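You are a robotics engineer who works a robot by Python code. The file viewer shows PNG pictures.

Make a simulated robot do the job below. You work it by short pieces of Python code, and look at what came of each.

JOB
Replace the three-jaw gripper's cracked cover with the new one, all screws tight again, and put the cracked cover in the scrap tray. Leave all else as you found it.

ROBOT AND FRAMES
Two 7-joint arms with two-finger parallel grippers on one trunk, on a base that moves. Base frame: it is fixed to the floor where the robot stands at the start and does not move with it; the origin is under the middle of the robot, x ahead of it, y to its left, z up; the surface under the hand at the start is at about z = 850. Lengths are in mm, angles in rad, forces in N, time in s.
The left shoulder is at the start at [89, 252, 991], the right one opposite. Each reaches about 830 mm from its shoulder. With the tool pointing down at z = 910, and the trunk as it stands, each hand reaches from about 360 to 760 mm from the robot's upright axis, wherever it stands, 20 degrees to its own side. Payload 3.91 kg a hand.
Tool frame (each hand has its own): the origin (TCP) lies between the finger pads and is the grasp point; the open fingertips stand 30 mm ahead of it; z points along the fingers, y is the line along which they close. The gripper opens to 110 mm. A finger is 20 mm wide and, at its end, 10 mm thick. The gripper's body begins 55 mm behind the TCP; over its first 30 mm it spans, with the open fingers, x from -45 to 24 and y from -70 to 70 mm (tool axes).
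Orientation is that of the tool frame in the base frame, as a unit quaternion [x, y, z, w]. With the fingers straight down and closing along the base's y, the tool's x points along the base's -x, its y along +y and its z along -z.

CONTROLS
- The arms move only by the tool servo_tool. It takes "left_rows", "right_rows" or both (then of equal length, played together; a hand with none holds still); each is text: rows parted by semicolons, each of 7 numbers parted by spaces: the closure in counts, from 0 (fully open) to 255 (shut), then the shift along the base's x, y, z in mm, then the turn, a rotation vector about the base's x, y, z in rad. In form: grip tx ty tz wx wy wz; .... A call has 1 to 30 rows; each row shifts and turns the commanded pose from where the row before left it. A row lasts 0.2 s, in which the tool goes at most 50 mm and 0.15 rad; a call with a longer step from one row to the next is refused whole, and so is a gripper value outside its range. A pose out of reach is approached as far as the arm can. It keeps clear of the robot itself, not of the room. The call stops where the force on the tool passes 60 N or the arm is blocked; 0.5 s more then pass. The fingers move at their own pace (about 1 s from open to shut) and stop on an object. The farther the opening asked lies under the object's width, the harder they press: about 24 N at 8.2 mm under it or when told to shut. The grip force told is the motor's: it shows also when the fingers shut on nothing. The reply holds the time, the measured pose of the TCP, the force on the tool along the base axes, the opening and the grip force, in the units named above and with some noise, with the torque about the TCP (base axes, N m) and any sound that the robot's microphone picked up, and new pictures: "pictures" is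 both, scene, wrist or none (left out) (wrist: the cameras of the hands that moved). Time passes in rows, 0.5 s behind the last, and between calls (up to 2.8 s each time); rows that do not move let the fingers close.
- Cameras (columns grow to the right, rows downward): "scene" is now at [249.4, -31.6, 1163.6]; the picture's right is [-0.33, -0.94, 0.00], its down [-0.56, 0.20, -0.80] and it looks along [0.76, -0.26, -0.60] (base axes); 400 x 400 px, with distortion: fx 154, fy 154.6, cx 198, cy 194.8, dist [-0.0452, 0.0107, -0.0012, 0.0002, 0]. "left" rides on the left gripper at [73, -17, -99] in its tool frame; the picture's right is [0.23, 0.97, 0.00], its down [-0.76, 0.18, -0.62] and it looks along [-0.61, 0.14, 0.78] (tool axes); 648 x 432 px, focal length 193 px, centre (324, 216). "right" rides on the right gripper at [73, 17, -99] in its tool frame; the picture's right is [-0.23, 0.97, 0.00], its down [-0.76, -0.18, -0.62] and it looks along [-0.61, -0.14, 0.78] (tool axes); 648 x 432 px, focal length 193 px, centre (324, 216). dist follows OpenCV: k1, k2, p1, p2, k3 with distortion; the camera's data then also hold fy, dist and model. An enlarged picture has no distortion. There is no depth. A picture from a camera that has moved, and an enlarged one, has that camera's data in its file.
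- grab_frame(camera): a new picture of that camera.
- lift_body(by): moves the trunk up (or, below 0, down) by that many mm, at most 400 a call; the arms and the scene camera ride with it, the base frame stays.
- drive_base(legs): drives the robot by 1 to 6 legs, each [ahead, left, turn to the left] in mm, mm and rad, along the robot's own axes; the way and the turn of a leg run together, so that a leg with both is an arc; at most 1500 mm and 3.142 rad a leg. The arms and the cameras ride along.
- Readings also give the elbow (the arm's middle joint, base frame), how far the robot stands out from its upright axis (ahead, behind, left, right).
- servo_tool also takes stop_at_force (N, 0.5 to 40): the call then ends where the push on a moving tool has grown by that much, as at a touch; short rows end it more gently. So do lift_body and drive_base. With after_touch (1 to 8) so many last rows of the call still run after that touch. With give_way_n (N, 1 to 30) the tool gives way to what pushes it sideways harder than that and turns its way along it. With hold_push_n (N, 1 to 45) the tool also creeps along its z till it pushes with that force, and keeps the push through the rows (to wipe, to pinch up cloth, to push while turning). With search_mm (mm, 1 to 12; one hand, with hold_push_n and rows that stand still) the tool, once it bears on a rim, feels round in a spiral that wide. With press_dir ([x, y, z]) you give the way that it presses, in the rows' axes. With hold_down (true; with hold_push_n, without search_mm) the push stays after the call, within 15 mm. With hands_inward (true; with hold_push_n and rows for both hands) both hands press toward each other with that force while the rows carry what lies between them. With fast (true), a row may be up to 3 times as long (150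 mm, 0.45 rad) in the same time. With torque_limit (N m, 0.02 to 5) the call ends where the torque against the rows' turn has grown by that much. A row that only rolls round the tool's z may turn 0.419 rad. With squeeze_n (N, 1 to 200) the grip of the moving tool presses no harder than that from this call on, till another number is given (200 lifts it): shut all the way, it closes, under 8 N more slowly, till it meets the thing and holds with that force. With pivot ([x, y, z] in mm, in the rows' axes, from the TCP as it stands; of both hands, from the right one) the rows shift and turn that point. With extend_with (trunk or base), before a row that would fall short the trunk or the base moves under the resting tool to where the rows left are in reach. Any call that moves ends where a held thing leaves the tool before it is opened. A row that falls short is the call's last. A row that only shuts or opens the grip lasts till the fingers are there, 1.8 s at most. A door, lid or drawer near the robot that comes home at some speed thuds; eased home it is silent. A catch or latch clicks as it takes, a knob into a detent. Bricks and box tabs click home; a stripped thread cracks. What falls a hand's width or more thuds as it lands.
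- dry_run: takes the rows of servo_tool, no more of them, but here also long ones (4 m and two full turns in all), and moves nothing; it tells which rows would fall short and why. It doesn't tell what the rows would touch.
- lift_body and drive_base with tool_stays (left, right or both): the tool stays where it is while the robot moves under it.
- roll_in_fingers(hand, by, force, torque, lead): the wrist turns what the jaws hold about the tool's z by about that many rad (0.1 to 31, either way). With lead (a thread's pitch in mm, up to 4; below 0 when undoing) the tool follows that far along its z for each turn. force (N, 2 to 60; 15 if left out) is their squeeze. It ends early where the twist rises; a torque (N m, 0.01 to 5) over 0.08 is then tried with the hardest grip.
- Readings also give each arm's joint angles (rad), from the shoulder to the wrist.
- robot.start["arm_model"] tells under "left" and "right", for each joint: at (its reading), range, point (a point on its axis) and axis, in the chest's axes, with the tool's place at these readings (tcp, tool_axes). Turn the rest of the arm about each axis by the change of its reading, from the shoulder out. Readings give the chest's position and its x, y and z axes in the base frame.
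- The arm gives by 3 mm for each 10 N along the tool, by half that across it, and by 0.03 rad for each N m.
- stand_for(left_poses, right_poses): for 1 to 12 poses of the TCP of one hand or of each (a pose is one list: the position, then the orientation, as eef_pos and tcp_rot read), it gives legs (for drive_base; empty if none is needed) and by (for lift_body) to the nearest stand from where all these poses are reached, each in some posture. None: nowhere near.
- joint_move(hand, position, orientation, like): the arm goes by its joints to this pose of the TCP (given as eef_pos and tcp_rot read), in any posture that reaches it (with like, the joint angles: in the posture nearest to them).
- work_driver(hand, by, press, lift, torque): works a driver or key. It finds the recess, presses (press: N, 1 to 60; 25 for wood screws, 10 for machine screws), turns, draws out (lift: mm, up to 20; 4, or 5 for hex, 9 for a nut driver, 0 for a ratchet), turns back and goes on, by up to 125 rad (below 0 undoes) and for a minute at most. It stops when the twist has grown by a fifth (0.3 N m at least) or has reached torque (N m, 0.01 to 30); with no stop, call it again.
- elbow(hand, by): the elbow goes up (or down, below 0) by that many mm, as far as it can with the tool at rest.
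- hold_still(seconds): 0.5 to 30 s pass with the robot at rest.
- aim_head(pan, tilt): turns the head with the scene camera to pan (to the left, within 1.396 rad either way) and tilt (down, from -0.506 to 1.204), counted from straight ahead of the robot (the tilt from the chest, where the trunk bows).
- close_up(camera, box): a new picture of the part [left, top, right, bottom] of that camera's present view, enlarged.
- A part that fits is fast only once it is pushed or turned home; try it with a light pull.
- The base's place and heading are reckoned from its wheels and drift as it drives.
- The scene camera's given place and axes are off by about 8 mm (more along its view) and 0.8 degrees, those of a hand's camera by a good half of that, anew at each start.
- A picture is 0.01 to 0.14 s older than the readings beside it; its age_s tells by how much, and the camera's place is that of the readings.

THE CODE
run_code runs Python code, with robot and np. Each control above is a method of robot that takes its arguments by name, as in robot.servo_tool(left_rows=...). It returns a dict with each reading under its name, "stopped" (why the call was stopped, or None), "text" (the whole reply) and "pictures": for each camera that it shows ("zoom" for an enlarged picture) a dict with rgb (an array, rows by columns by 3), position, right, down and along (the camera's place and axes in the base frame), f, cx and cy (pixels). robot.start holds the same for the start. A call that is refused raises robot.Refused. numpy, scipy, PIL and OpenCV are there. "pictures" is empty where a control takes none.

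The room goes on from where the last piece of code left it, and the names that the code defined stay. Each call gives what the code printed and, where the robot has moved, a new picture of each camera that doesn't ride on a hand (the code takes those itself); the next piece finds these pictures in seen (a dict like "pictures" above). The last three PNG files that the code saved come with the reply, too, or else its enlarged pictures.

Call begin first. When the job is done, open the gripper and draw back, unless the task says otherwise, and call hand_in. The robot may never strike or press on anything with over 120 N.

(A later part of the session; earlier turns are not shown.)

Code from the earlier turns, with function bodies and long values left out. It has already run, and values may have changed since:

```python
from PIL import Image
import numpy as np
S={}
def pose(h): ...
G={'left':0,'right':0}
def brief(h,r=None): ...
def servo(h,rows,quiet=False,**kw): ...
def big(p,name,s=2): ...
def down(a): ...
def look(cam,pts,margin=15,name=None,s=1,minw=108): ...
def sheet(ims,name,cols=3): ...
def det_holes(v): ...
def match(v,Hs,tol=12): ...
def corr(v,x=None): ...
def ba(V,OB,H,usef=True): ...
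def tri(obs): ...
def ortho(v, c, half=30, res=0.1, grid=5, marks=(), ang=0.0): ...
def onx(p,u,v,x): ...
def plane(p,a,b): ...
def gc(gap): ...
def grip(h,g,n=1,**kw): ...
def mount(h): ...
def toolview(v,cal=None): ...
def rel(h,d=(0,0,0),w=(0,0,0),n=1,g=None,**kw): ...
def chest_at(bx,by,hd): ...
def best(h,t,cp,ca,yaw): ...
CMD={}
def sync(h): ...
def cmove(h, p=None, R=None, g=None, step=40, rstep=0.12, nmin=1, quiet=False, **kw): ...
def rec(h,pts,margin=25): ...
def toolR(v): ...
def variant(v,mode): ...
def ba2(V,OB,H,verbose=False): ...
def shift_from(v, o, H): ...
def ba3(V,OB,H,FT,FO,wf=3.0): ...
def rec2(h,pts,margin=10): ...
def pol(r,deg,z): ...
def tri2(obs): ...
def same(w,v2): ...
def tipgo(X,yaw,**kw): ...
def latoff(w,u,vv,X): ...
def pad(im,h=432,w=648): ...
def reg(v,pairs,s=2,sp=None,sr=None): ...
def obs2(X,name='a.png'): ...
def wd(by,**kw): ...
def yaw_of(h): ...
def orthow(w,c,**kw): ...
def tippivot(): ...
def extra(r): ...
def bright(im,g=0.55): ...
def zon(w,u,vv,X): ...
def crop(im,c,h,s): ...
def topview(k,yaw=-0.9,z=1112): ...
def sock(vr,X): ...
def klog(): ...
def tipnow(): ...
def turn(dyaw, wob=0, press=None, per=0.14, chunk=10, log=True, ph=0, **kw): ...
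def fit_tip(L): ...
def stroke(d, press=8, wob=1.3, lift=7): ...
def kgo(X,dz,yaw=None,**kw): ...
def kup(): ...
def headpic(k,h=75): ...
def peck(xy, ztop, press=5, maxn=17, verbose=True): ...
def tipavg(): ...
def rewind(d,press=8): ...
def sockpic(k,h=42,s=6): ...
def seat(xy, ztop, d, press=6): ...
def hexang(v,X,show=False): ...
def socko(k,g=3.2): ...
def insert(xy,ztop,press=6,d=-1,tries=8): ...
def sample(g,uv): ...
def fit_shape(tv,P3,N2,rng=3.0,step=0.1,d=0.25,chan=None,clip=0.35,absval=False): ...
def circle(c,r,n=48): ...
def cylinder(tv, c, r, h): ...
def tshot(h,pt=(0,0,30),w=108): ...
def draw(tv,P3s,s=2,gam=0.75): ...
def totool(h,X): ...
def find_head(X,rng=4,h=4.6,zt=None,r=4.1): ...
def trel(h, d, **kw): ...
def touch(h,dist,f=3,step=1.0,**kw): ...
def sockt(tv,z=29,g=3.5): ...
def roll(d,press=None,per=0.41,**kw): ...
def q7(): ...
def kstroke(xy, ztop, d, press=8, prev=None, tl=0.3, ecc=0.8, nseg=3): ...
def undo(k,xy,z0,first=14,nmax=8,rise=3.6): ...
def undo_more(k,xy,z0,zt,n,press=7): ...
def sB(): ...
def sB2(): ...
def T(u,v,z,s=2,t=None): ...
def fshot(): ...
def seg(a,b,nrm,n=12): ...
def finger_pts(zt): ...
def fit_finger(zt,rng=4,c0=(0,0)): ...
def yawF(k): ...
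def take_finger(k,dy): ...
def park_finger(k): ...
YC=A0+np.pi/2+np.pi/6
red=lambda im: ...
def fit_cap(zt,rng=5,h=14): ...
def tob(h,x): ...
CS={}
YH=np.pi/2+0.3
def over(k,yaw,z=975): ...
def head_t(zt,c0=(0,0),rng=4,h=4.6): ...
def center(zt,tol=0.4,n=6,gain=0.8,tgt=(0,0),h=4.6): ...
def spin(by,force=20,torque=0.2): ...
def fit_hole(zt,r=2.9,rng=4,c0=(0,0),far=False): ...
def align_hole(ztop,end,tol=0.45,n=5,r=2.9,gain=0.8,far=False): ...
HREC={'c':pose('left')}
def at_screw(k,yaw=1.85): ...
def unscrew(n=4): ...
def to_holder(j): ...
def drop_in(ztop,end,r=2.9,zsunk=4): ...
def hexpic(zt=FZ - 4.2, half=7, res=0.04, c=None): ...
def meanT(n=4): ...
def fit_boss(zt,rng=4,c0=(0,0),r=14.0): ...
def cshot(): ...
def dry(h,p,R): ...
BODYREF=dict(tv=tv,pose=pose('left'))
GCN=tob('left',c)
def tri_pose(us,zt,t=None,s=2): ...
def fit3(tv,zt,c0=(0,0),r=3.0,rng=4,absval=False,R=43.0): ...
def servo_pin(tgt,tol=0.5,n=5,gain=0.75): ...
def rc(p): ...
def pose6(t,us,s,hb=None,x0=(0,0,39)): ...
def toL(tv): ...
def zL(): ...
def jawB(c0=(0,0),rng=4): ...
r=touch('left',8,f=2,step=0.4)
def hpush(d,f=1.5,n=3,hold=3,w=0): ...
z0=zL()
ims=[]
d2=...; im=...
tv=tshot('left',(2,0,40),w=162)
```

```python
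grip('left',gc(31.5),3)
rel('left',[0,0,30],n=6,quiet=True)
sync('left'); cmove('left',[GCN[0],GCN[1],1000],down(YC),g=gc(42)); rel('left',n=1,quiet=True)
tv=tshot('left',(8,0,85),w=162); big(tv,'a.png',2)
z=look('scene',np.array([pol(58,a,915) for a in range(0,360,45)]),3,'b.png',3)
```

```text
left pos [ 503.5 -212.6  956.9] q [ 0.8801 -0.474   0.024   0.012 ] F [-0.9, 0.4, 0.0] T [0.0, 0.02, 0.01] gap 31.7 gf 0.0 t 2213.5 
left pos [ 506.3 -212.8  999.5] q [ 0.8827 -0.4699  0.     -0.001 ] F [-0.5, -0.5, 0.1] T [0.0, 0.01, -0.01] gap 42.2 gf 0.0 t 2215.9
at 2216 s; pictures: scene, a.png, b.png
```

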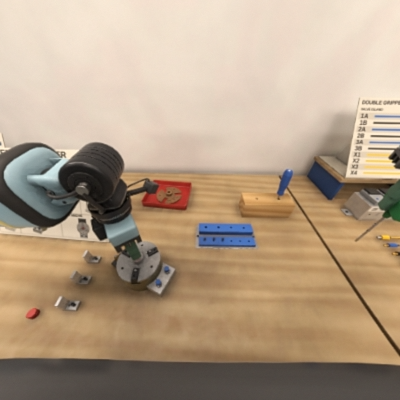

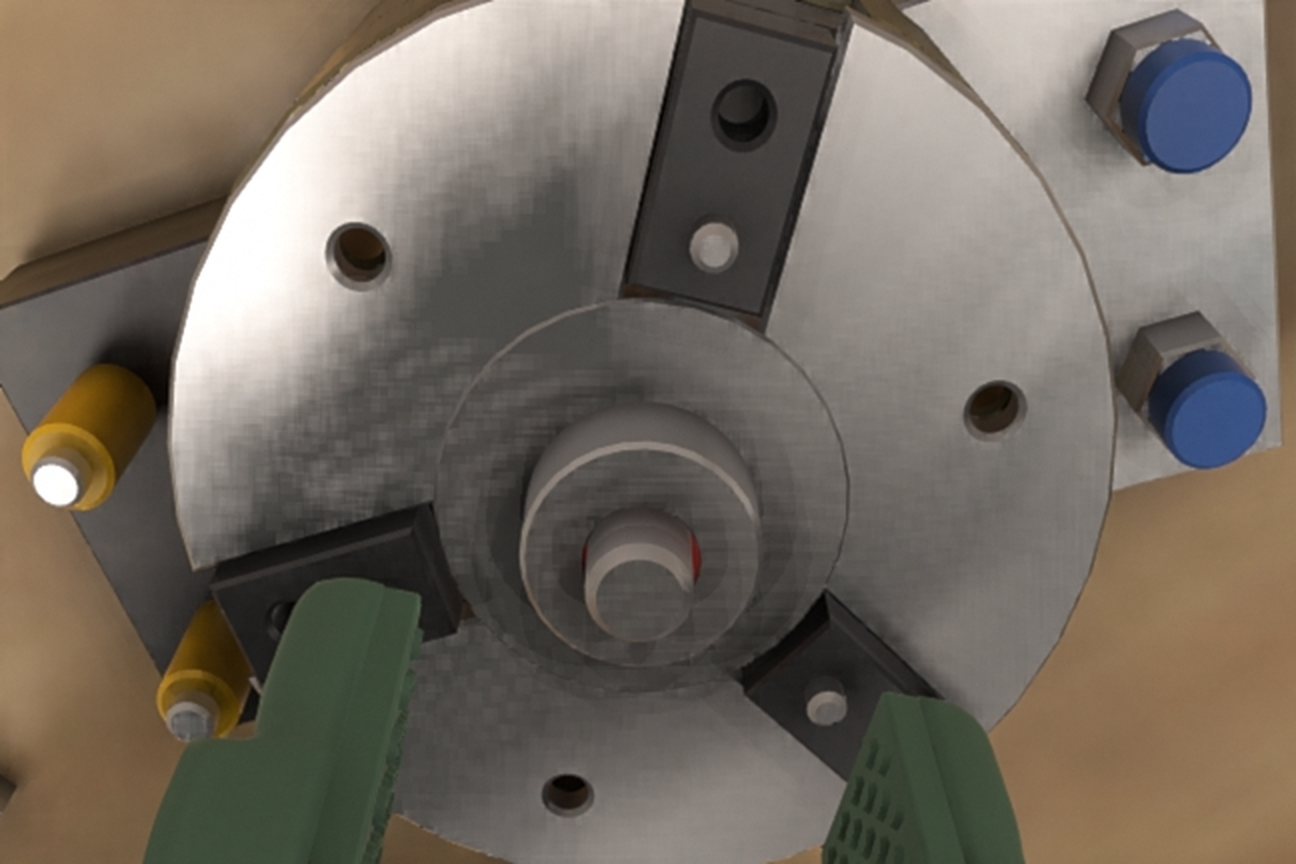

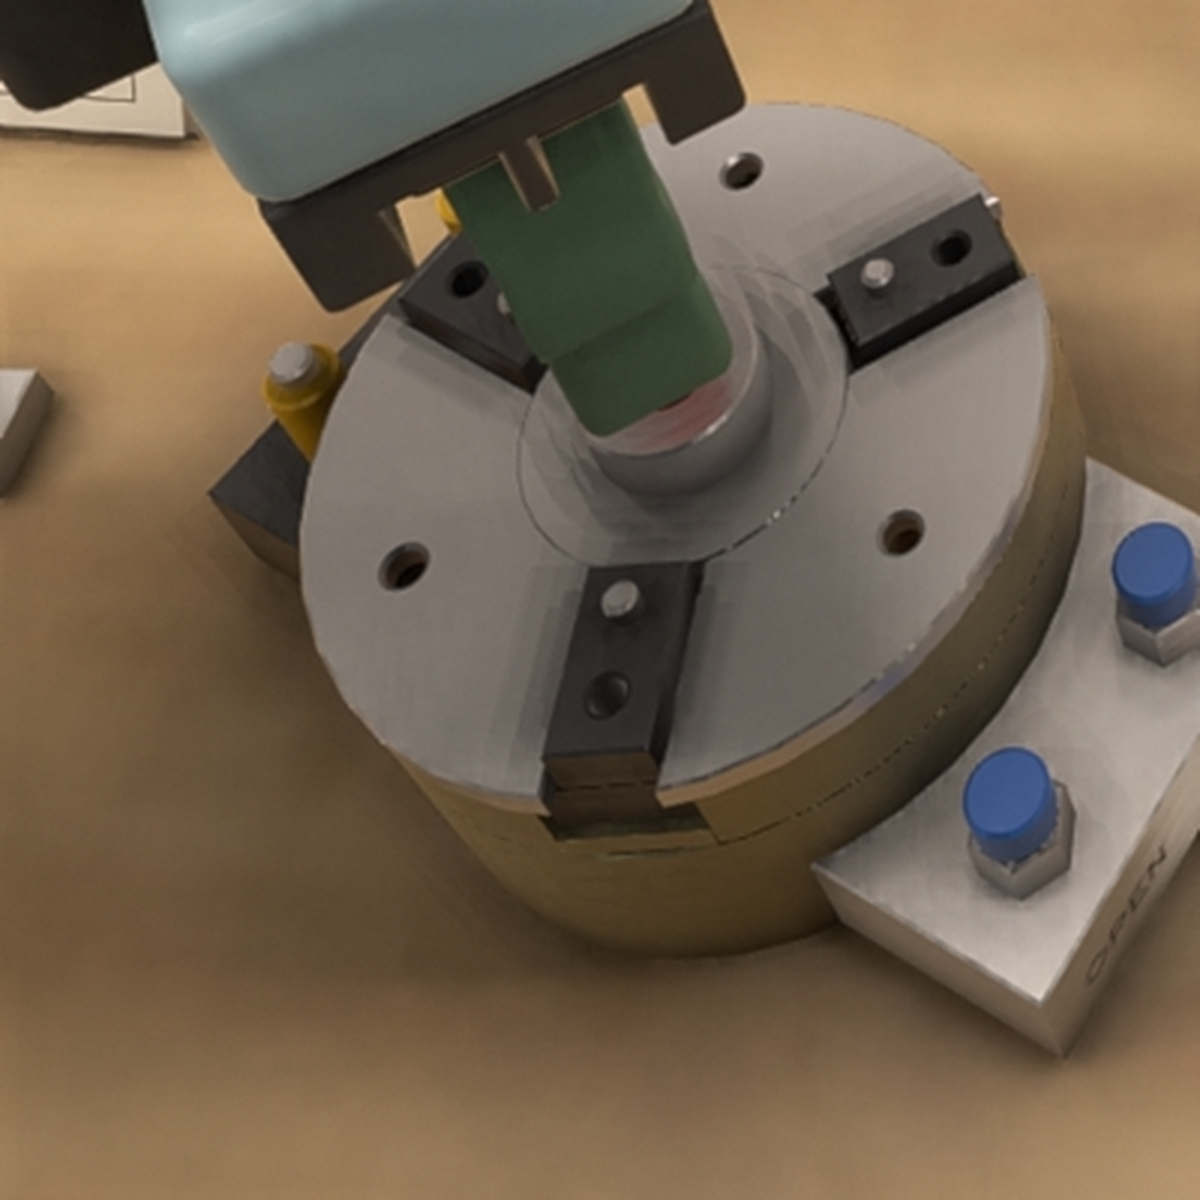

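```python
zc=999.4
Qb=np.array([T(*u,zc-910.7,t=BODYREF['tv']) for u in[(360,238),(567,768),(983,387)]])
for zz in (915,915.7,916.5):
    Qc=np.array([T(*u,zc-zz) for u in[(359,257),(568,795),(995,410)]]); print(zz,(Qc-Qb)[:,:2].round(2).tolist())
def fetch(j,k):
    grip('left',gc(18),1,quiet=True)
    sync('left'); P=CMD['left'][0].copy(); P[2]=1000; cmove('left',P,quiet=True,step=20)
    X=HREC[k][0][:2]+[1.5,-1.5]
    cmove('left',[*X,1000],down(YH),step=25,quiet=True); cmove('left',[*X,912],step=15,quiet=True); rel('left',n=1,quiet=True)
    c,im0=center(pose('left')[0][2]-870.5,tol=1.0,n=3)
    touch('left',pose('left')[0][2]-899.3,f=2.5,step=1.5); rel('left',n=1,quiet=True)
    c,im1=center(pose('left')[0][2]-870.5,tol=0.55,n=4,gain=0.7)
    sheet([im0,im1],'a.png',2); return c
c=fetch(0,'c')
```

```text
915 [[-0.77, 0.57], [-1.61, 0.61], [-1.0, 1.06]]
915.7 [[-0.56, 0.64], [-1.14, 0.54], [-0.78, 0.84]]
916.5 [[-0.31, 0.72], [-0.6, 0.45], [-0.54, 0.58]]
  head [1.05 2.6 ] 0.19
  head [-0.65  0.2 ] 0.19
left pos [ 600.6 -397.2  899.2] q [ 0.8051 -0.5931 -0.002   0.001 ] F [-0.2, 0.3, 0.2] T [0.0, 0.01, 0.02] gap 17.8 gf 0.1 t 2224.3 
  head [-0.25 -0.85] 0.158
  head [-0.15 -0.9 ] 0.158
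  head [-0.35  0.65] 0.17
  head [-0.4  0.6] 0.173
at 2228 s; pictures: scene, a.png
```

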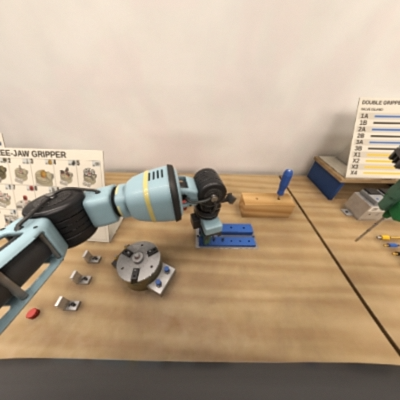

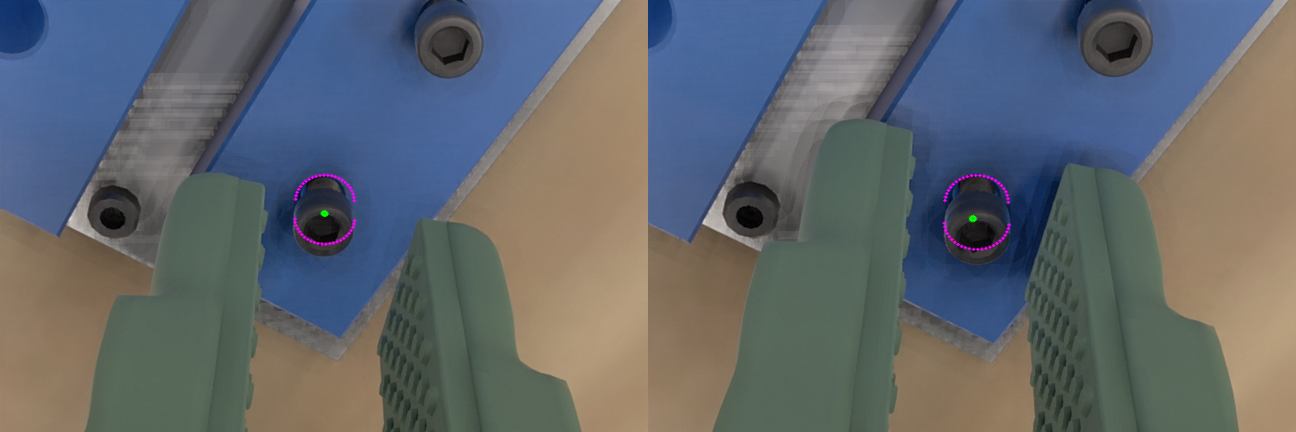

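```python
def head_near(zt,c0=(0,0),rng=4,chan=None):
    c=np.array([*c0,zt+0.3],float); tv=tshot('left',(0,0,zt)); P,N=circle(c,4.15); dd=np.array(c[:2])-tv['position'][:2]; dd/=np.linalg.norm(dd)
    m=(N@dd)>-0.15; P,N=P[m],N[m]
    d,s=fit_shape(tv,P,N,rng,chan=chan); return c[:2]+d,s,tv,P+[*d,0]
blue=lambda im: im[...,2]
def center2(ztop,tol=0.55,n=5,gain=0.7,chan=blue):
    for i in range(n):
        zt=pose('left')[0][2]-ztop
        c,s,tv,P=head_near(zt,chan=chan); print('  head',c.round(2),s,round(zt,1))
        if np.linalg.norm(c)<tol or s<0.1 or i==n-1: break
        trel('left',[c[0]*gain,c[1]*gain,0],quiet=True); rel('left',n=1,quiet=True)
    return c,draw(tv,[(P,(255,0,255)),(circle([0,0,zt],0.3,8)[0],(0,255,0))],s=1)
c,im=center2(870.5); Image.fromarray(im).save('a.png'); brief('left')
```

```text
head [-1.8  0.6] 0.285 26.2
  head [-0.95  0.1 ] 0.279 27.0
  head [0.05 0.4 ] 0.279 26.8
left pos [ 599.7 -394.   897.3] q [ 0.8051 -0.5931 -0.002   0.001 ] F [0.9, 0.6, -0.1] T [-0.01, 0.01, -0.01] gap 17.8 gf 0.0 t 2229.2
at 2229 s; pictures: scene, a.png
```

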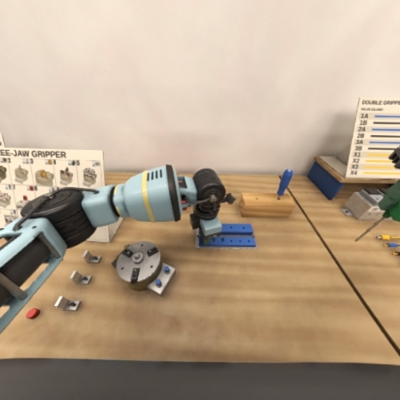

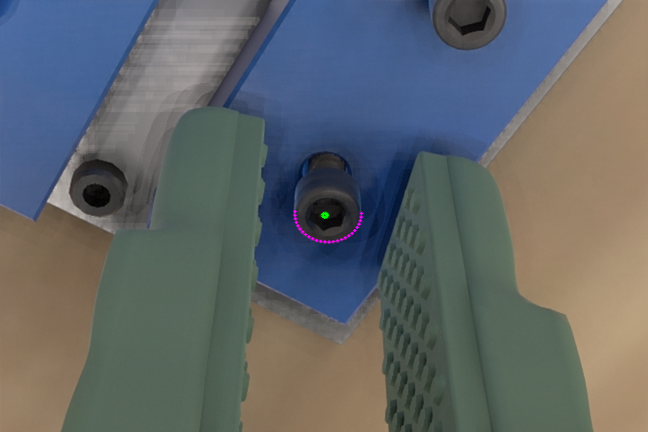

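```python
rel('left',[0,0,2.2],n=2); rel('left',n=1,quiet=True)
c,s,tv,P=head_near(pose('left')[0][2]-870.5,chan=blue); print(c); im0=draw(tv,[(P,(255,0,255))],s=1)
grip('left',255,2,squeeze_n=22)
r=rel('left',[0,0,22],n=8,stop_at_force=5)
tv=tshot('left',(0,0,38)); big(tv,'b.png',2); Image.fromarray(im0).save('a.png')
```

```text
left pos [ 600.9 -395.3  899.5] q [ 0.806 -0.592 -0.002  0.001] F [-0.5, 0.3, 0.2] T [0.01, 0.02, 0.0] gap 17.8 gf 0.0 t 2229.9 
[0.9  0.45]
left pos [ 600.9 -395.4  899.5] q [ 0.806 -0.592 -0.002  0.001] F [-0.1, 0.2, -0.5] T [0.0, 0.01, 0.02] gap 6.2 gf 23.3 t 2231.0 
left pos [ 600.3 -394.1  923.9] q [ 0.8051 -0.5931 -0.002   0.001 ] F [0.2, 0.1, 0.3] T [0.01, -0.04, 0.0] gap 6.2 gf 24.0 t 2233.0
at 2233 s; pictures: scene, b.png, a.png
```

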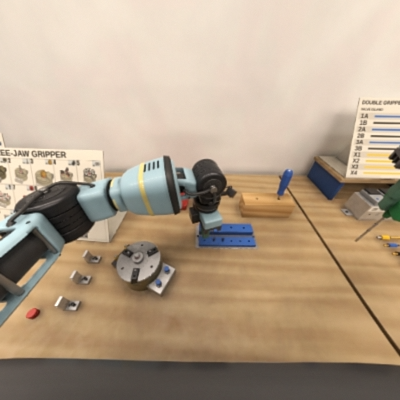

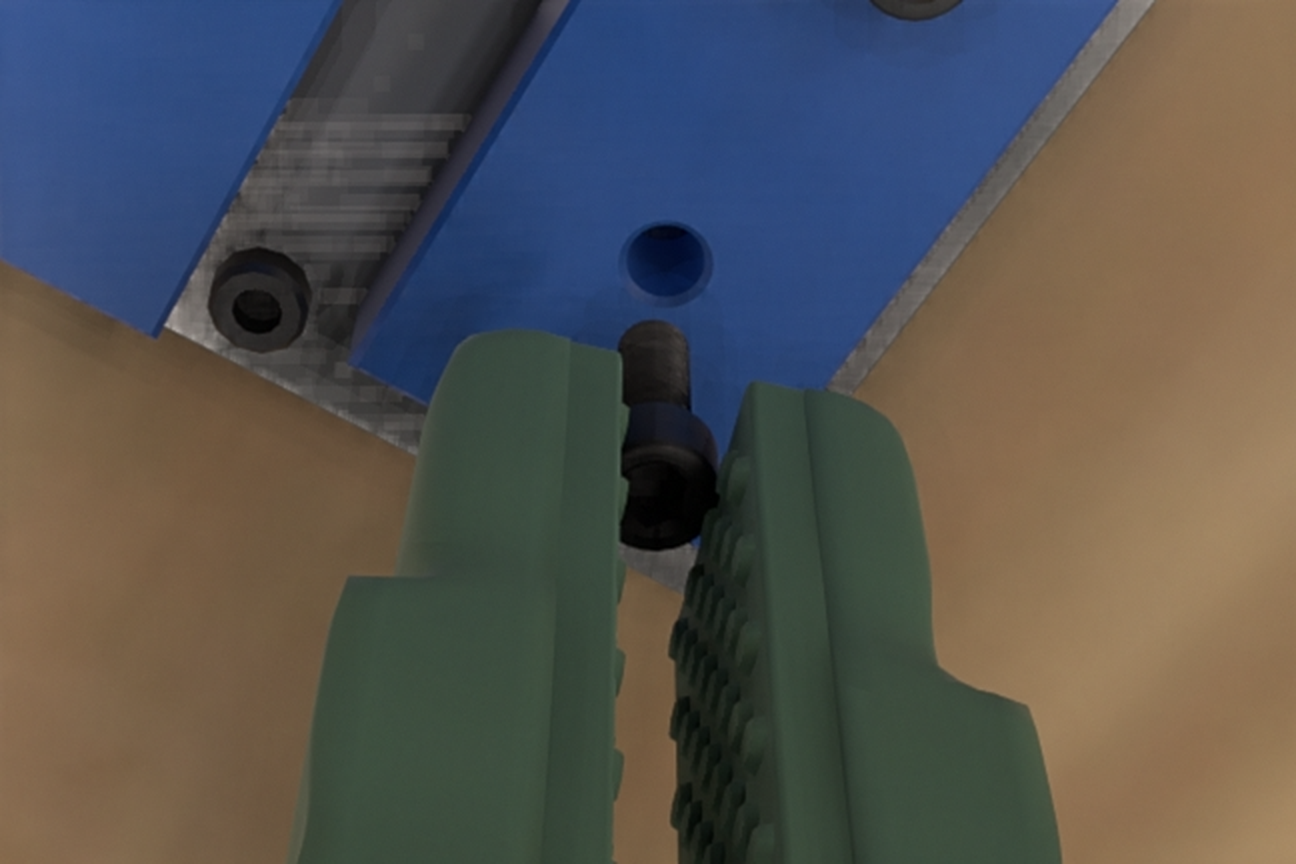

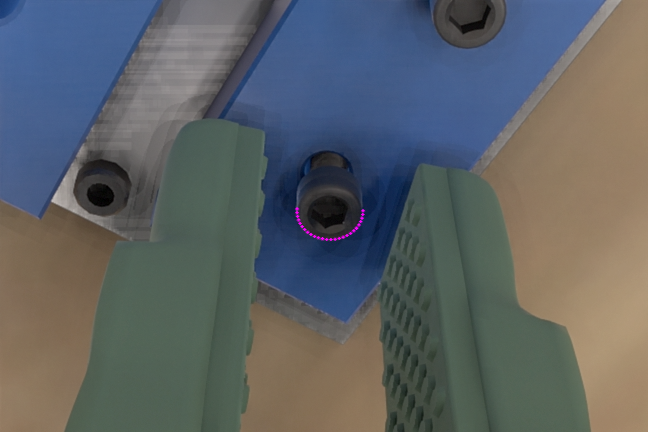

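```python
print(T(655,320,48.7),T(660,550,29.3))
def over_hole(k,yaw=1.85,z=975):
    sync('left'); P=CMD['left'][0].copy(); P[2]=1005; cmove('left',P,quiet=True,step=20)
    cmove('left',[*CS[k][:2],1005],down(yaw),step=25,quiet=True); cmove('left',[*CS[k][:2],z],step=10); rel('left',n=1,quiet=True)
over_hole('c')
ZCOV=916.0
c,s,tv,P=fit_hole(pose('left')[0][2]-ZCOV,r=2.9,far=True); print(c,s,S['left_elbow'])
Image.fromarray(draw(tv,[(P,(255,0,255))],s=2)).save('a.png')
```

```text
[ 2.89 -0.26 48.7 ] [-3.12  1.4  29.3 ]
left pos [ 481.5 -250.8  973. ] q [ 0.7983 -0.6022  0.001   0.002 ] F [0.1, 0.2, -0.2] T [0.02, -0.05, -0.02] gap 6.2 gf 23.9 t 2237.7 
[ 1.35 -2.75] 0.316 [464.0, 56.4, 1128.1]
at 2238 s; pictures: scene, a.png
```

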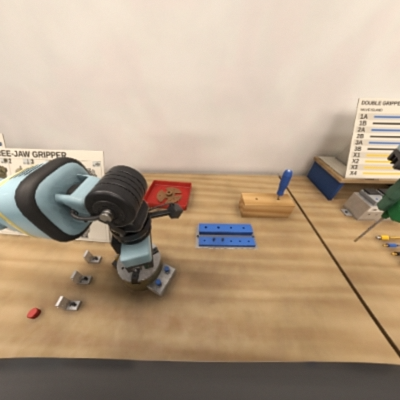

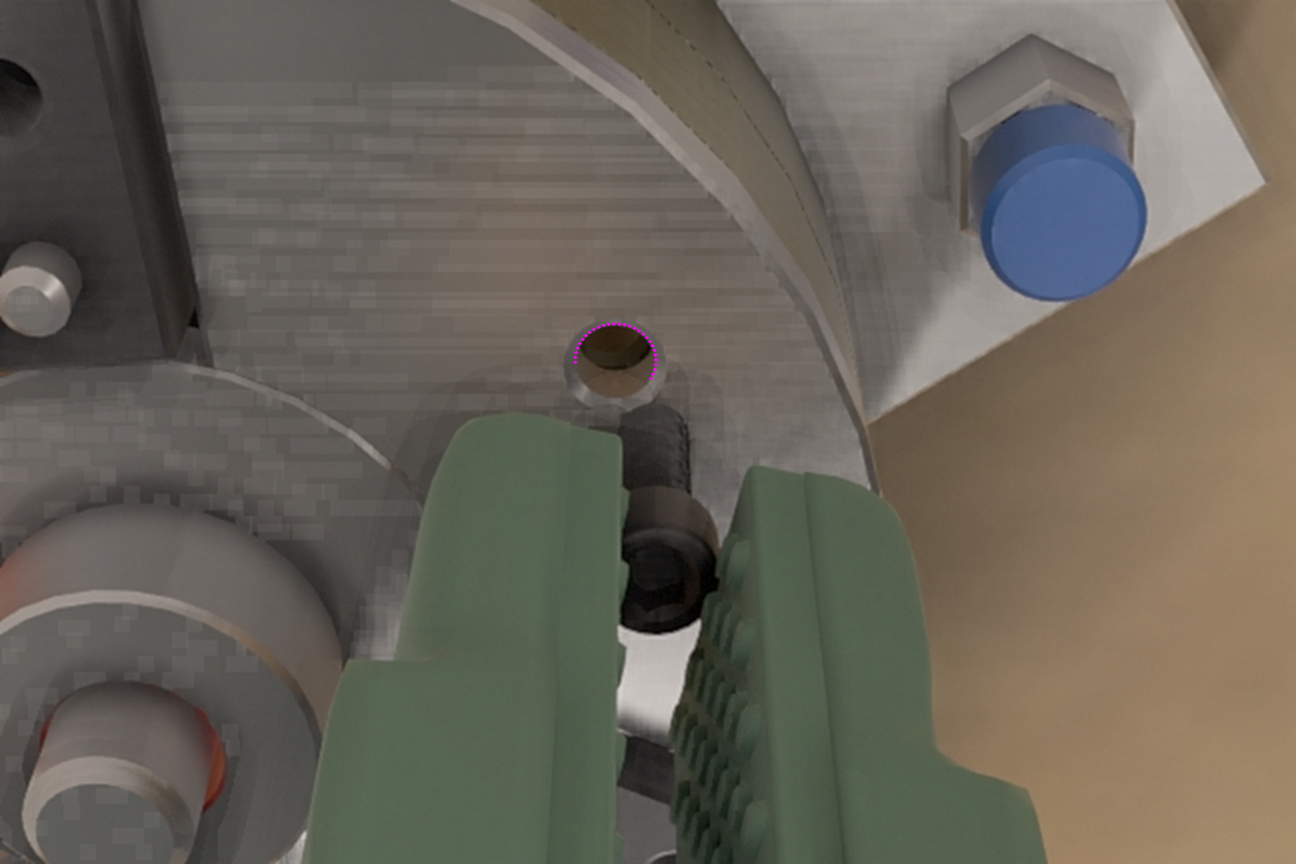

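```python
def put_screw(end,tol=0.55):
    e,im1=align_hole(ZCOV-0.6,np.array(end),far=True,r=2.9,tol=tol,gain=0.7,n=6); ims=[im1]
    for i in range(3):
        rr=rel('left',n=7,hold_push_n=3.5); ims.append(bright(tshot('left',(0,0,40))['rgb'],0.8))
    sheet(ims,'a.png',2); return pose('left')[0][2]
z=put_screw((0.7,0.3))
```

```text
hole [ 1.05 -2.7 ] 0.317 z 57.7
  hole [-0.15  1.1 ] 0.304 z 57.9
  hole [1.3 0.4] 0.313 z 56.3
  hole [-0.95  0.3 ] 0.299 z 58.6
  hole [0.75 1.9 ] 0.316 z 58.7
  hole [ 1.3 -0.1] 0.319 z 58.6
left pos [ 485.3 -250.2  965.3] q [ 0.7983 -0.6022  0.001   0.002 ] F [-0.1, -0.8, 0.4] T [0.0, -0.01, -0.01] gap 6.2 gf 24.1 t 2244.7 
left pos [ 485.7 -250.1  956.5] q [ 0.7983 -0.6022  0.001   0.002 ] F [0.0, -0.2, 0.8] T [0.02, 0.03, 0.02] gap 6.2 gf 24.0 t 2246.4 
left pos [ 485.5 -250.   955. ] q [ 0.7978 -0.6029  0.001   0.002 ] F [-0.3, 0.3, 3.2] T [0.0, 0.03, 0.02] gap 6.2 gf 24.2 t 2248.0
at 2248 s; pictures: scene, a.png
```

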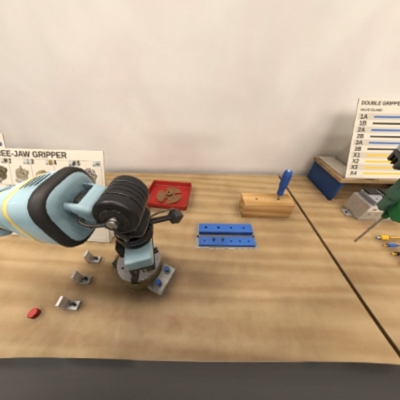

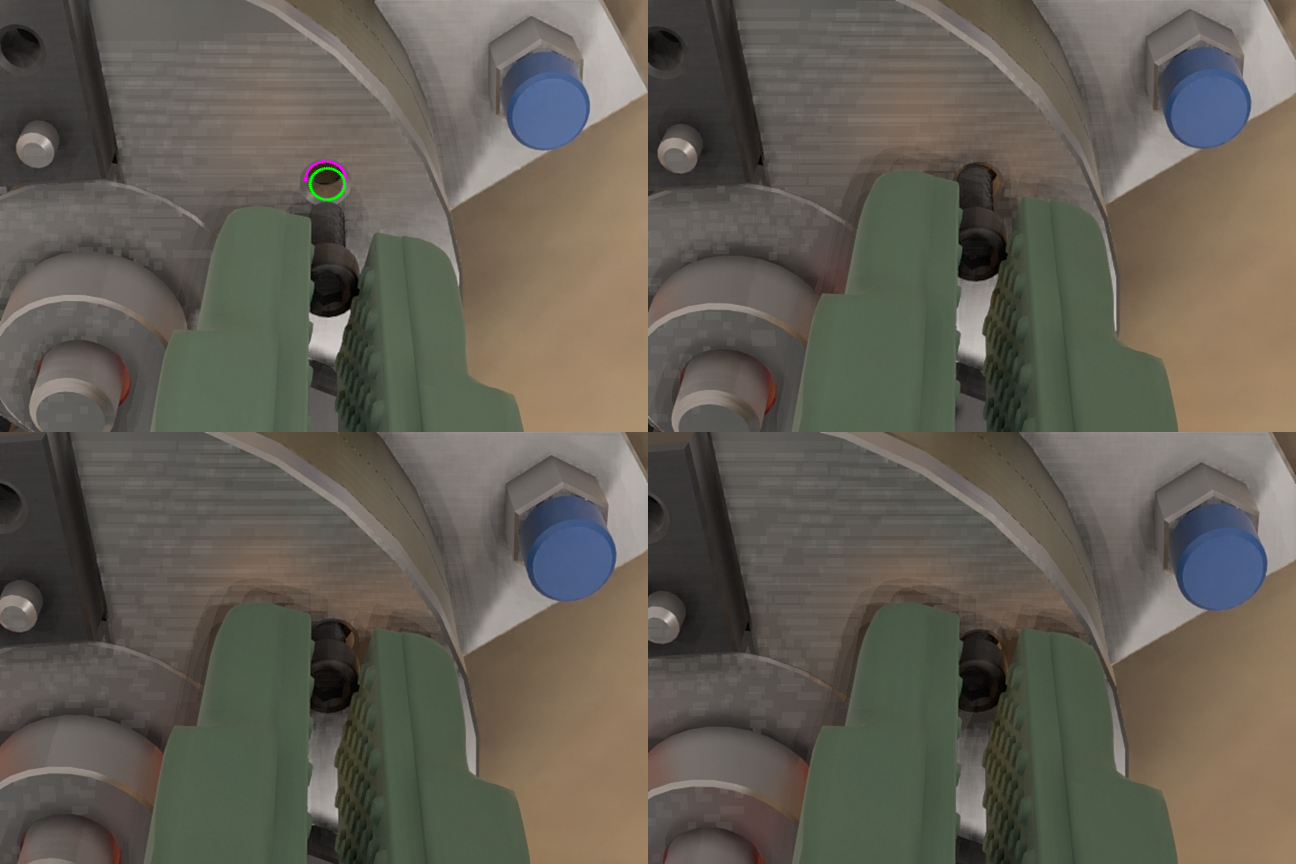

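```python
def lroll(d,press=None,per=0.14,piv=None,**kw):
    # d>0 anticlockwise from above
    n=int(np.ceil(abs(d)/per))
    if press: kw['hold_push_n']=press
    for i in range(0,n,20):
        m=min(20,n-i)
        if piv is not None:
            pv=pose('left')[1].apply([piv[0],piv[1],0]); kw['pivot']=[float(pv[0]),float(pv[1]),0.]
        r=servo('left',[[G['left'],0,0,0,0,0,d/n]]*m,quiet=True,**kw); e=extra(r)
        print('  yaw %.2f q7 %.2f'%(yaw_of('left'),S['left_joint angles'][6]),pose('left')[0],'F',S['left_wrist_force'],'T',S['left_ft_torque'],e if e else '')
        if r['stopped']: break
    return r
r=lroll(2.3,press=3,piv=(0.8,0.3))
r=lroll(-5.0,press=3,piv=(0.8,0.3),torque_limit=0.12)
a=tshot('left',(0,0,35))['rgb']
r=rel('left',[0,0,2.5],n=5,stop_at_force=3); print(extra(r))
b=tshot('left',(0,0,35))['rgb']; sheet([bright(a,0.8),bright(b,0.8)],'a.png',2)
```

```text
yaw -2.14 q7 2.60 [ 484.7 -253.1  953.9] F [0.1, -2.5, 2.3] T [-0.07, 0.01, -0.11] 
  yaw 1.38 q7 -0.18 [ 487.3 -250.8  954.4] F [0.7, 0.4, 3.9] T [0.02, 0.02, 0.03] 
  yaw -0.85 q7 -2.40 [ 486.9 -252.1  953. ] F [3.9, 0.0, 2.5] T [0.03, -0.09, 0.0] 
left pos [ 486.9 -252.1  953. ] q [0.4121 0.9112 0.     0.    ] F [0.0, -0.2, 0.1] T [-0.01, -0.01, 0.01] gap 6.6 gf 23.7 t 2260.8 STOP:stopped in row 3 (left hand): the force on the tool changed by as much as was asked; the commanded pose now lies on the row's line, as far along as the tool got
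{'stopped in row 3 (left hand)': "the force on the tool changed by as much as was asked; the commanded pose now lies on the row's line, as far along as the tool got"}
at 2261 s; pictures: scene, a.png
```

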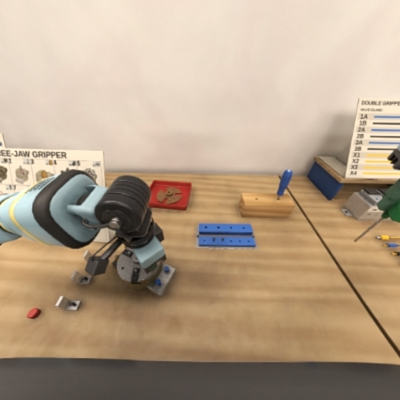

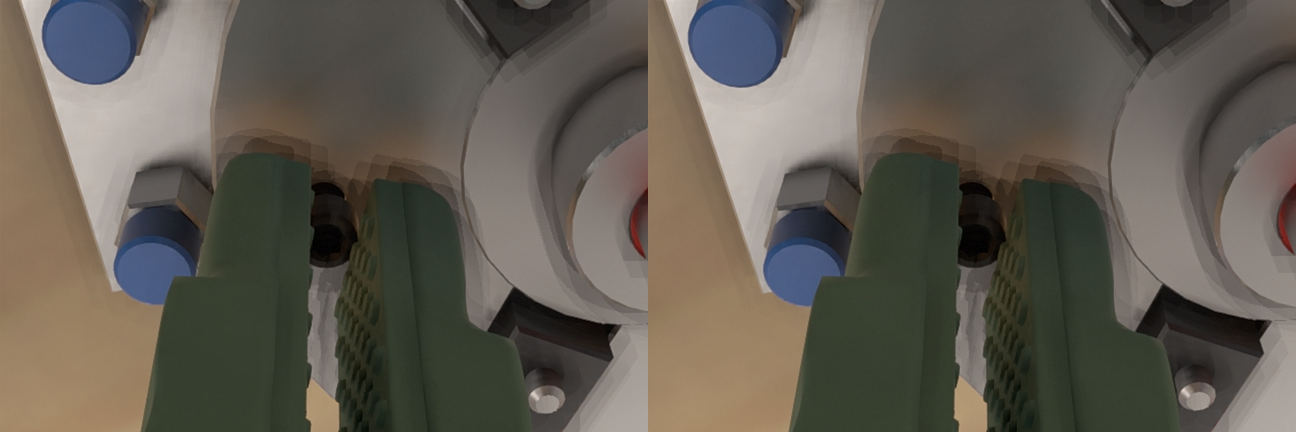

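```python
def pulltest(d=2.0):
    z0=pose('left')[0][2]
    rel('left',[0,0,d],n=4,quiet=True); r=rel('left',n=3,quiet=True); F=r['left_mean force']
    print('pull: dz %.1f'%(pose('left')[0][2]-z0),'F',F); rel('left',[0,0,-d],n=3,quiet=True); return F[2]
pulltest()
```

```text
pull: dz 0.0 F [2.77, -0.27, -4.9]
at 2263 s; pictures: scene
```

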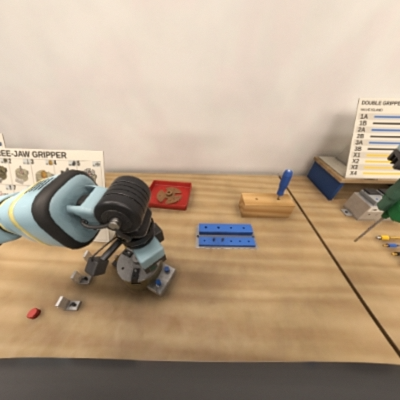

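```python
grip('left',gc(18),3,quiet=True); rel('left',[0,0,20],n=3,quiet=True)
sync('left'); P=CMD['left'][0].copy(); P[2]=1000; cmove('left',P,down(0.5),quiet=True)
def fetch(j,k):
    grip('left',gc(18),1,quiet=True)
    sync('left'); P=CMD['left'][0].copy(); P[2]=1000; cmove('left',P,quiet=True,step=20)
    X=HREC[k][0][:2]+[0,0]
    cmove('left',[*X,1000],down(YH),step=25,quiet=True); cmove('left',[*X,912],step=15,quiet=True); rel('left',n=1,quiet=True)
    c,im0=center2(870.5,tol=1.0,n=3)
    touch('left',pose('left')[0][2]-899.8,f=2.5,step=1.5,quiet=True); rel('left',n=1,quiet=True)
    for i in range(2):
        dz=pose('left')[0][2]-899.7
        if abs(dz)>0.9: rel('left',[0,0,-dz*0.8],quiet=True); rel('left',n=1,quiet=True)
        c,im1=center2(870.5,tol=0.6,n=4)
    if np.linalg.norm(c)>1.3: sheet([im0,im1],'a.png',2); return None
    grip('left',255,2,squeeze_n=22)
    r=rel('left',[0,0,22],n=8,stop_at_force=5,quiet=True)
    tv=tshot('left',(0,0,38)); big(tv,'b.png',2); sheet([im0,im1],'a.png',2); return tv
tv=fetch(1,'a')
```

```text
head [0.55 0.65] 0.318 40.2
  head [1.5 1.6] 0.283 30.4
  head [1.4 0.2] 0.274 29.4
  head [ 0.1  -0.05] 0.274 29.8
  head [ 0.1  -0.05] 0.279 29.8
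left pos [ 599.9 -424.8  900.3] q [ 0.8047 -0.5937 -0.001  -0.002 ] F [0.2, -0.3, -0.2] T [-0.01, 0.02, -0.04] gap 6.6 gf 24.1 t 2278.9
at 2281 s; pictures: scene, b.png, a.png
```

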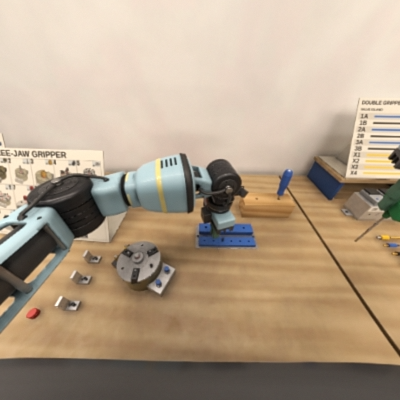

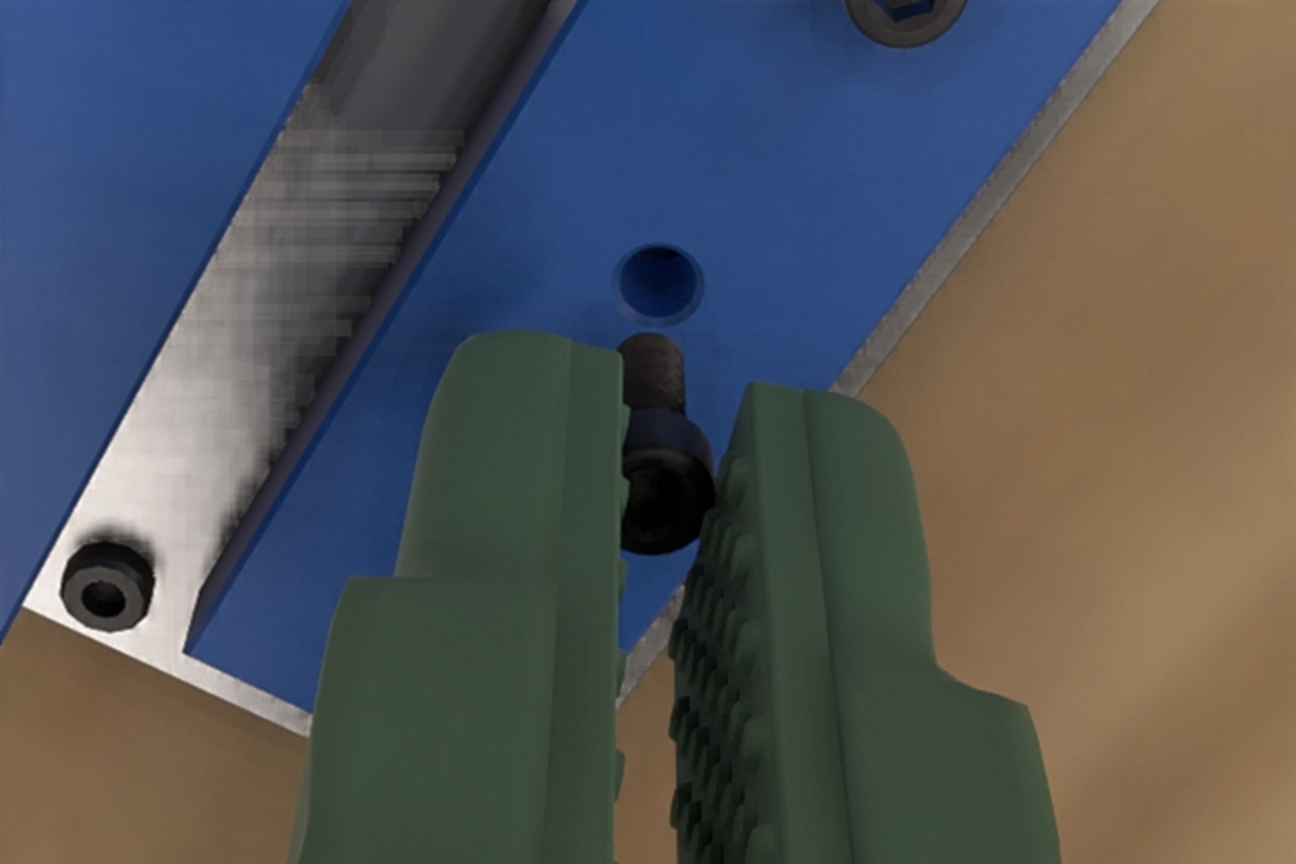

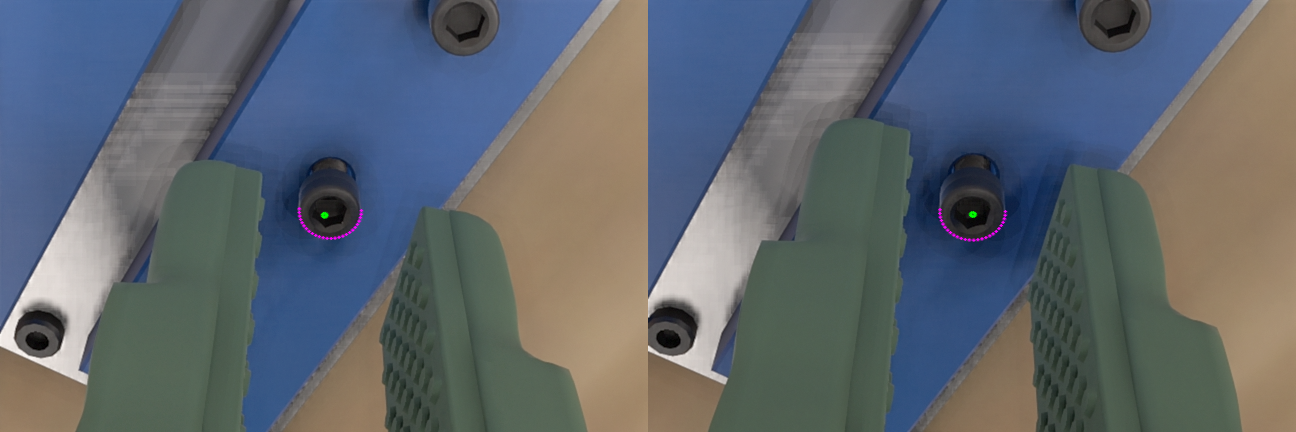

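```python
print(T(651,333,48.7),T(660,555,29.3))
over_hole('a'); print(S['left_elbow'])
z=put_screw((-0.3,0.2))
```

```text
[ 1.86 -0.3  48.7 ] [-3.49  1.49 29.3 ]
left pos [ 550.4 -210.5  973.7] q [ 0.7995 -0.6006 -0.002  -0.001 ] F [-0.3, -0.5, -0.4] T [-0.03, 0.01, 0.0] gap 6.3 gf 24.2 t 2285.7 
[447.7, 80.0, 1132.3]
  hole [-0.55  2.  ] 0.329 z 58.3
  hole [0.15 0.85] 0.333 z 57.5
  hole [-1.15 -0.25] 0.325 z 58.8
  hole [0.4  0.25] 0.335 z 58.9
  hole [0.4  0.25] 0.335 z 58.9
  hole [-0.8   0.95] 0.326 z 58.4
left pos [ 547.  -209.9  965.2] q [ 0.7995 -0.6006 -0.002  -0.001 ] F [-0.2, -0.8, 0.0] T [-0.03, -0.01, 0.03] gap 6.3 gf 23.4 t 2292.5 
left pos [ 548.3 -209.3  956.3] q [ 0.7995 -0.6006 -0.002  -0.003 ] F [0.4, 0.6, 0.0] T [0.03, -0.03, -0.02] gap 6.5 gf 24.0 t 2294.3 
left pos [ 547.2 -209.3  954.3] q [ 0.8   -0.6   -0.001 -0.002] F [2.6, 0.8, 5.6] T [0.01, -0.09, 0.03] gap 6.4 gf 23.6 t 2295.9
at 2296 s; pictures: scene, a.png
```

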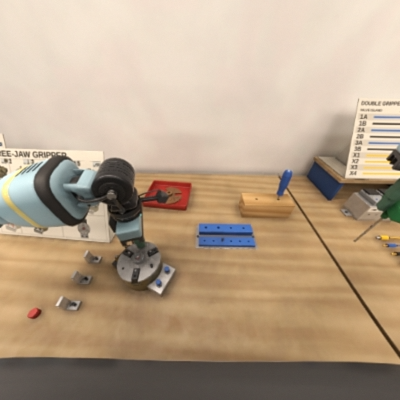

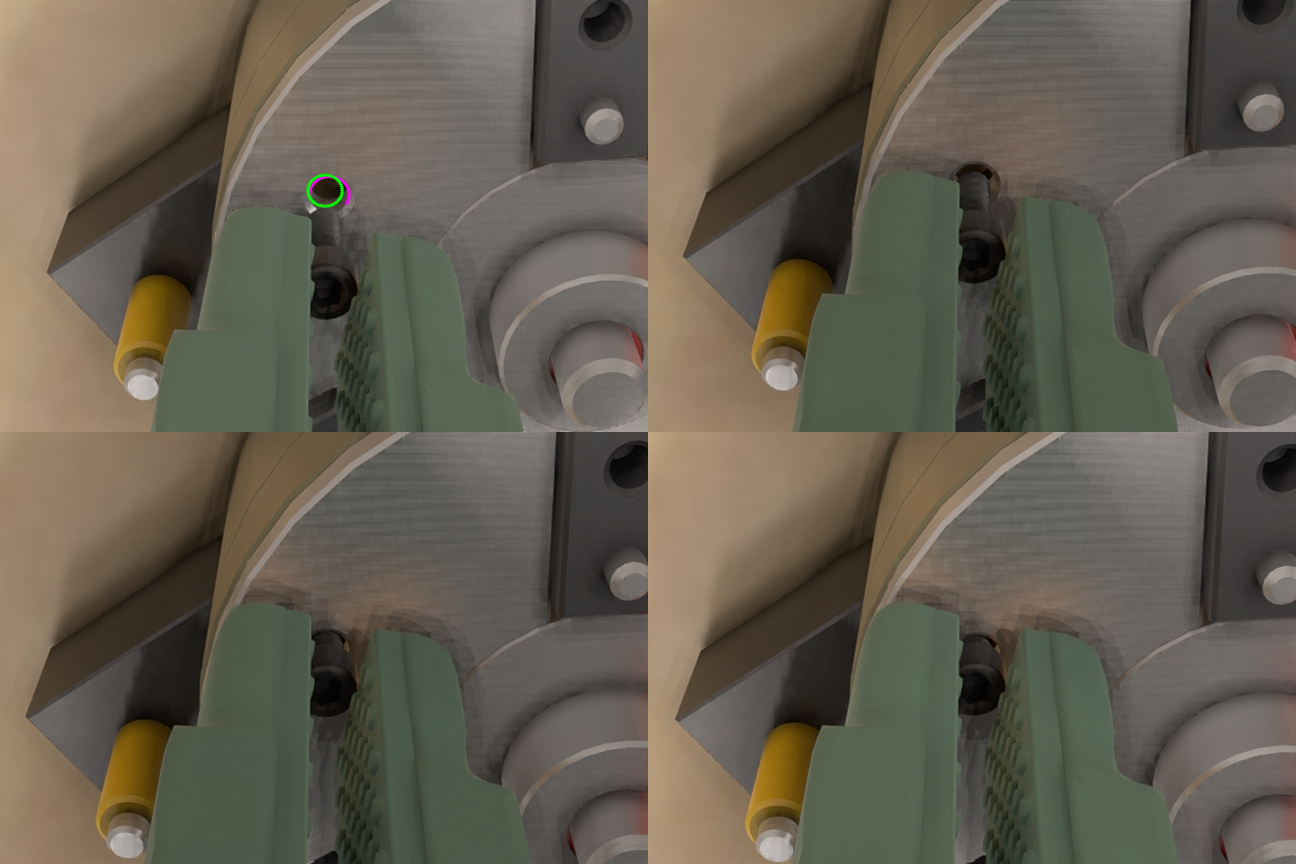

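```python
def start_screw(piv):
    q=S['left_joint angles'][6]
    r=lroll(2.55-q,press=3,piv=piv)
    r=lroll(-5.0,press=3,piv=piv,torque_limit=0.15)
    rel('left',[0,0,max(0,S['left_wrist_force'][2])*0.3],quiet=True)
    return pulltest()
F=start_screw((0.3,0.3))
Image.fromarray(bright(tshot('left',(0,0,35))['rgb'],0.8)).save('a.png')
```

```text
yaw -1.92 q7 2.55 [ 546.8 -211.1  953.9] F [2.7, -0.1, 3.3] T [-0.01, -0.11, 0.01] 
  yaw 1.58 q7 -0.23 [ 548.3 -208.5  953.5] F [2.3, -0.2, 2.3] T [0.03, -0.1, 0.02] 
  yaw -0.63 q7 -2.44 [ 549.  -210.6  954.2] F [5.2, -0.4, 2.3] T [-0.02, -0.17, 0.01] 
pull: dz 0.0 F [5.58, -0.97, -2.07]
at 2311 s; pictures: scene, a.png
```

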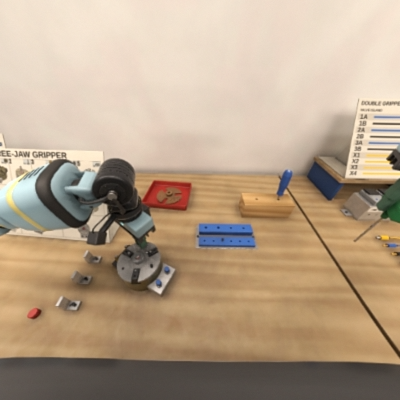

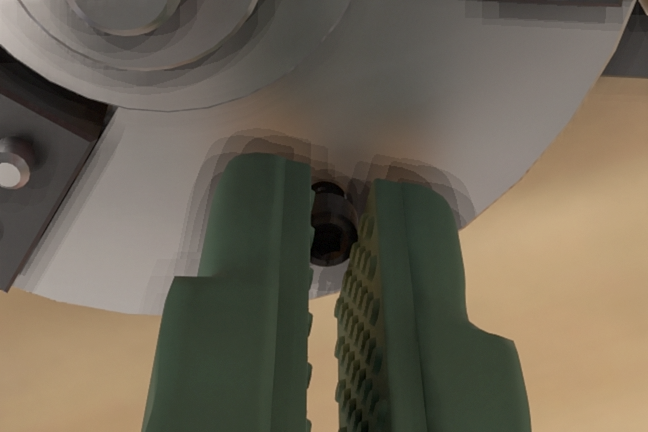

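```python
rel('left',[0.7,-0.1,0],quiet=True); r=rel('left',n=3,quiet=True); print(r['left_mean force'])
F=pulltest(3.0)
if F<-4.5:
    grip('left',gc(18),3,quiet=True); rel('left',[0,0,20],n=3,quiet=True)
    sync('left'); P=CMD['left'][0].copy(); P[2]=1000; cmove('left',P,down(0.5),quiet=True)
    tv=fetch(2,'b')
```

```text
[3.18, -0.32, 2.52]
pull: dz 0.0 F [3.52, -1.71, -6.51]
  head [0.55 2.15] 0.322 40.1
  head [0.05 0.65] 0.317 40.7
  head [-1.05 -1.2 ] 0.271 29.6
  head [-0.1  0.2] 0.27 29.2
  head [-0.15  0.2 ] 0.267 29.2
left pos [ 598.1 -454.7  899.7] q [ 0.8047 -0.5937  0.002   0.002 ] F [-0.4, -0.3, 1.9] T [-0.01, 0.03, 0.02] gap 6.9 gf 24.0 t 2330.2
at 2332 s; pictures: scene, b.png, a.png
```

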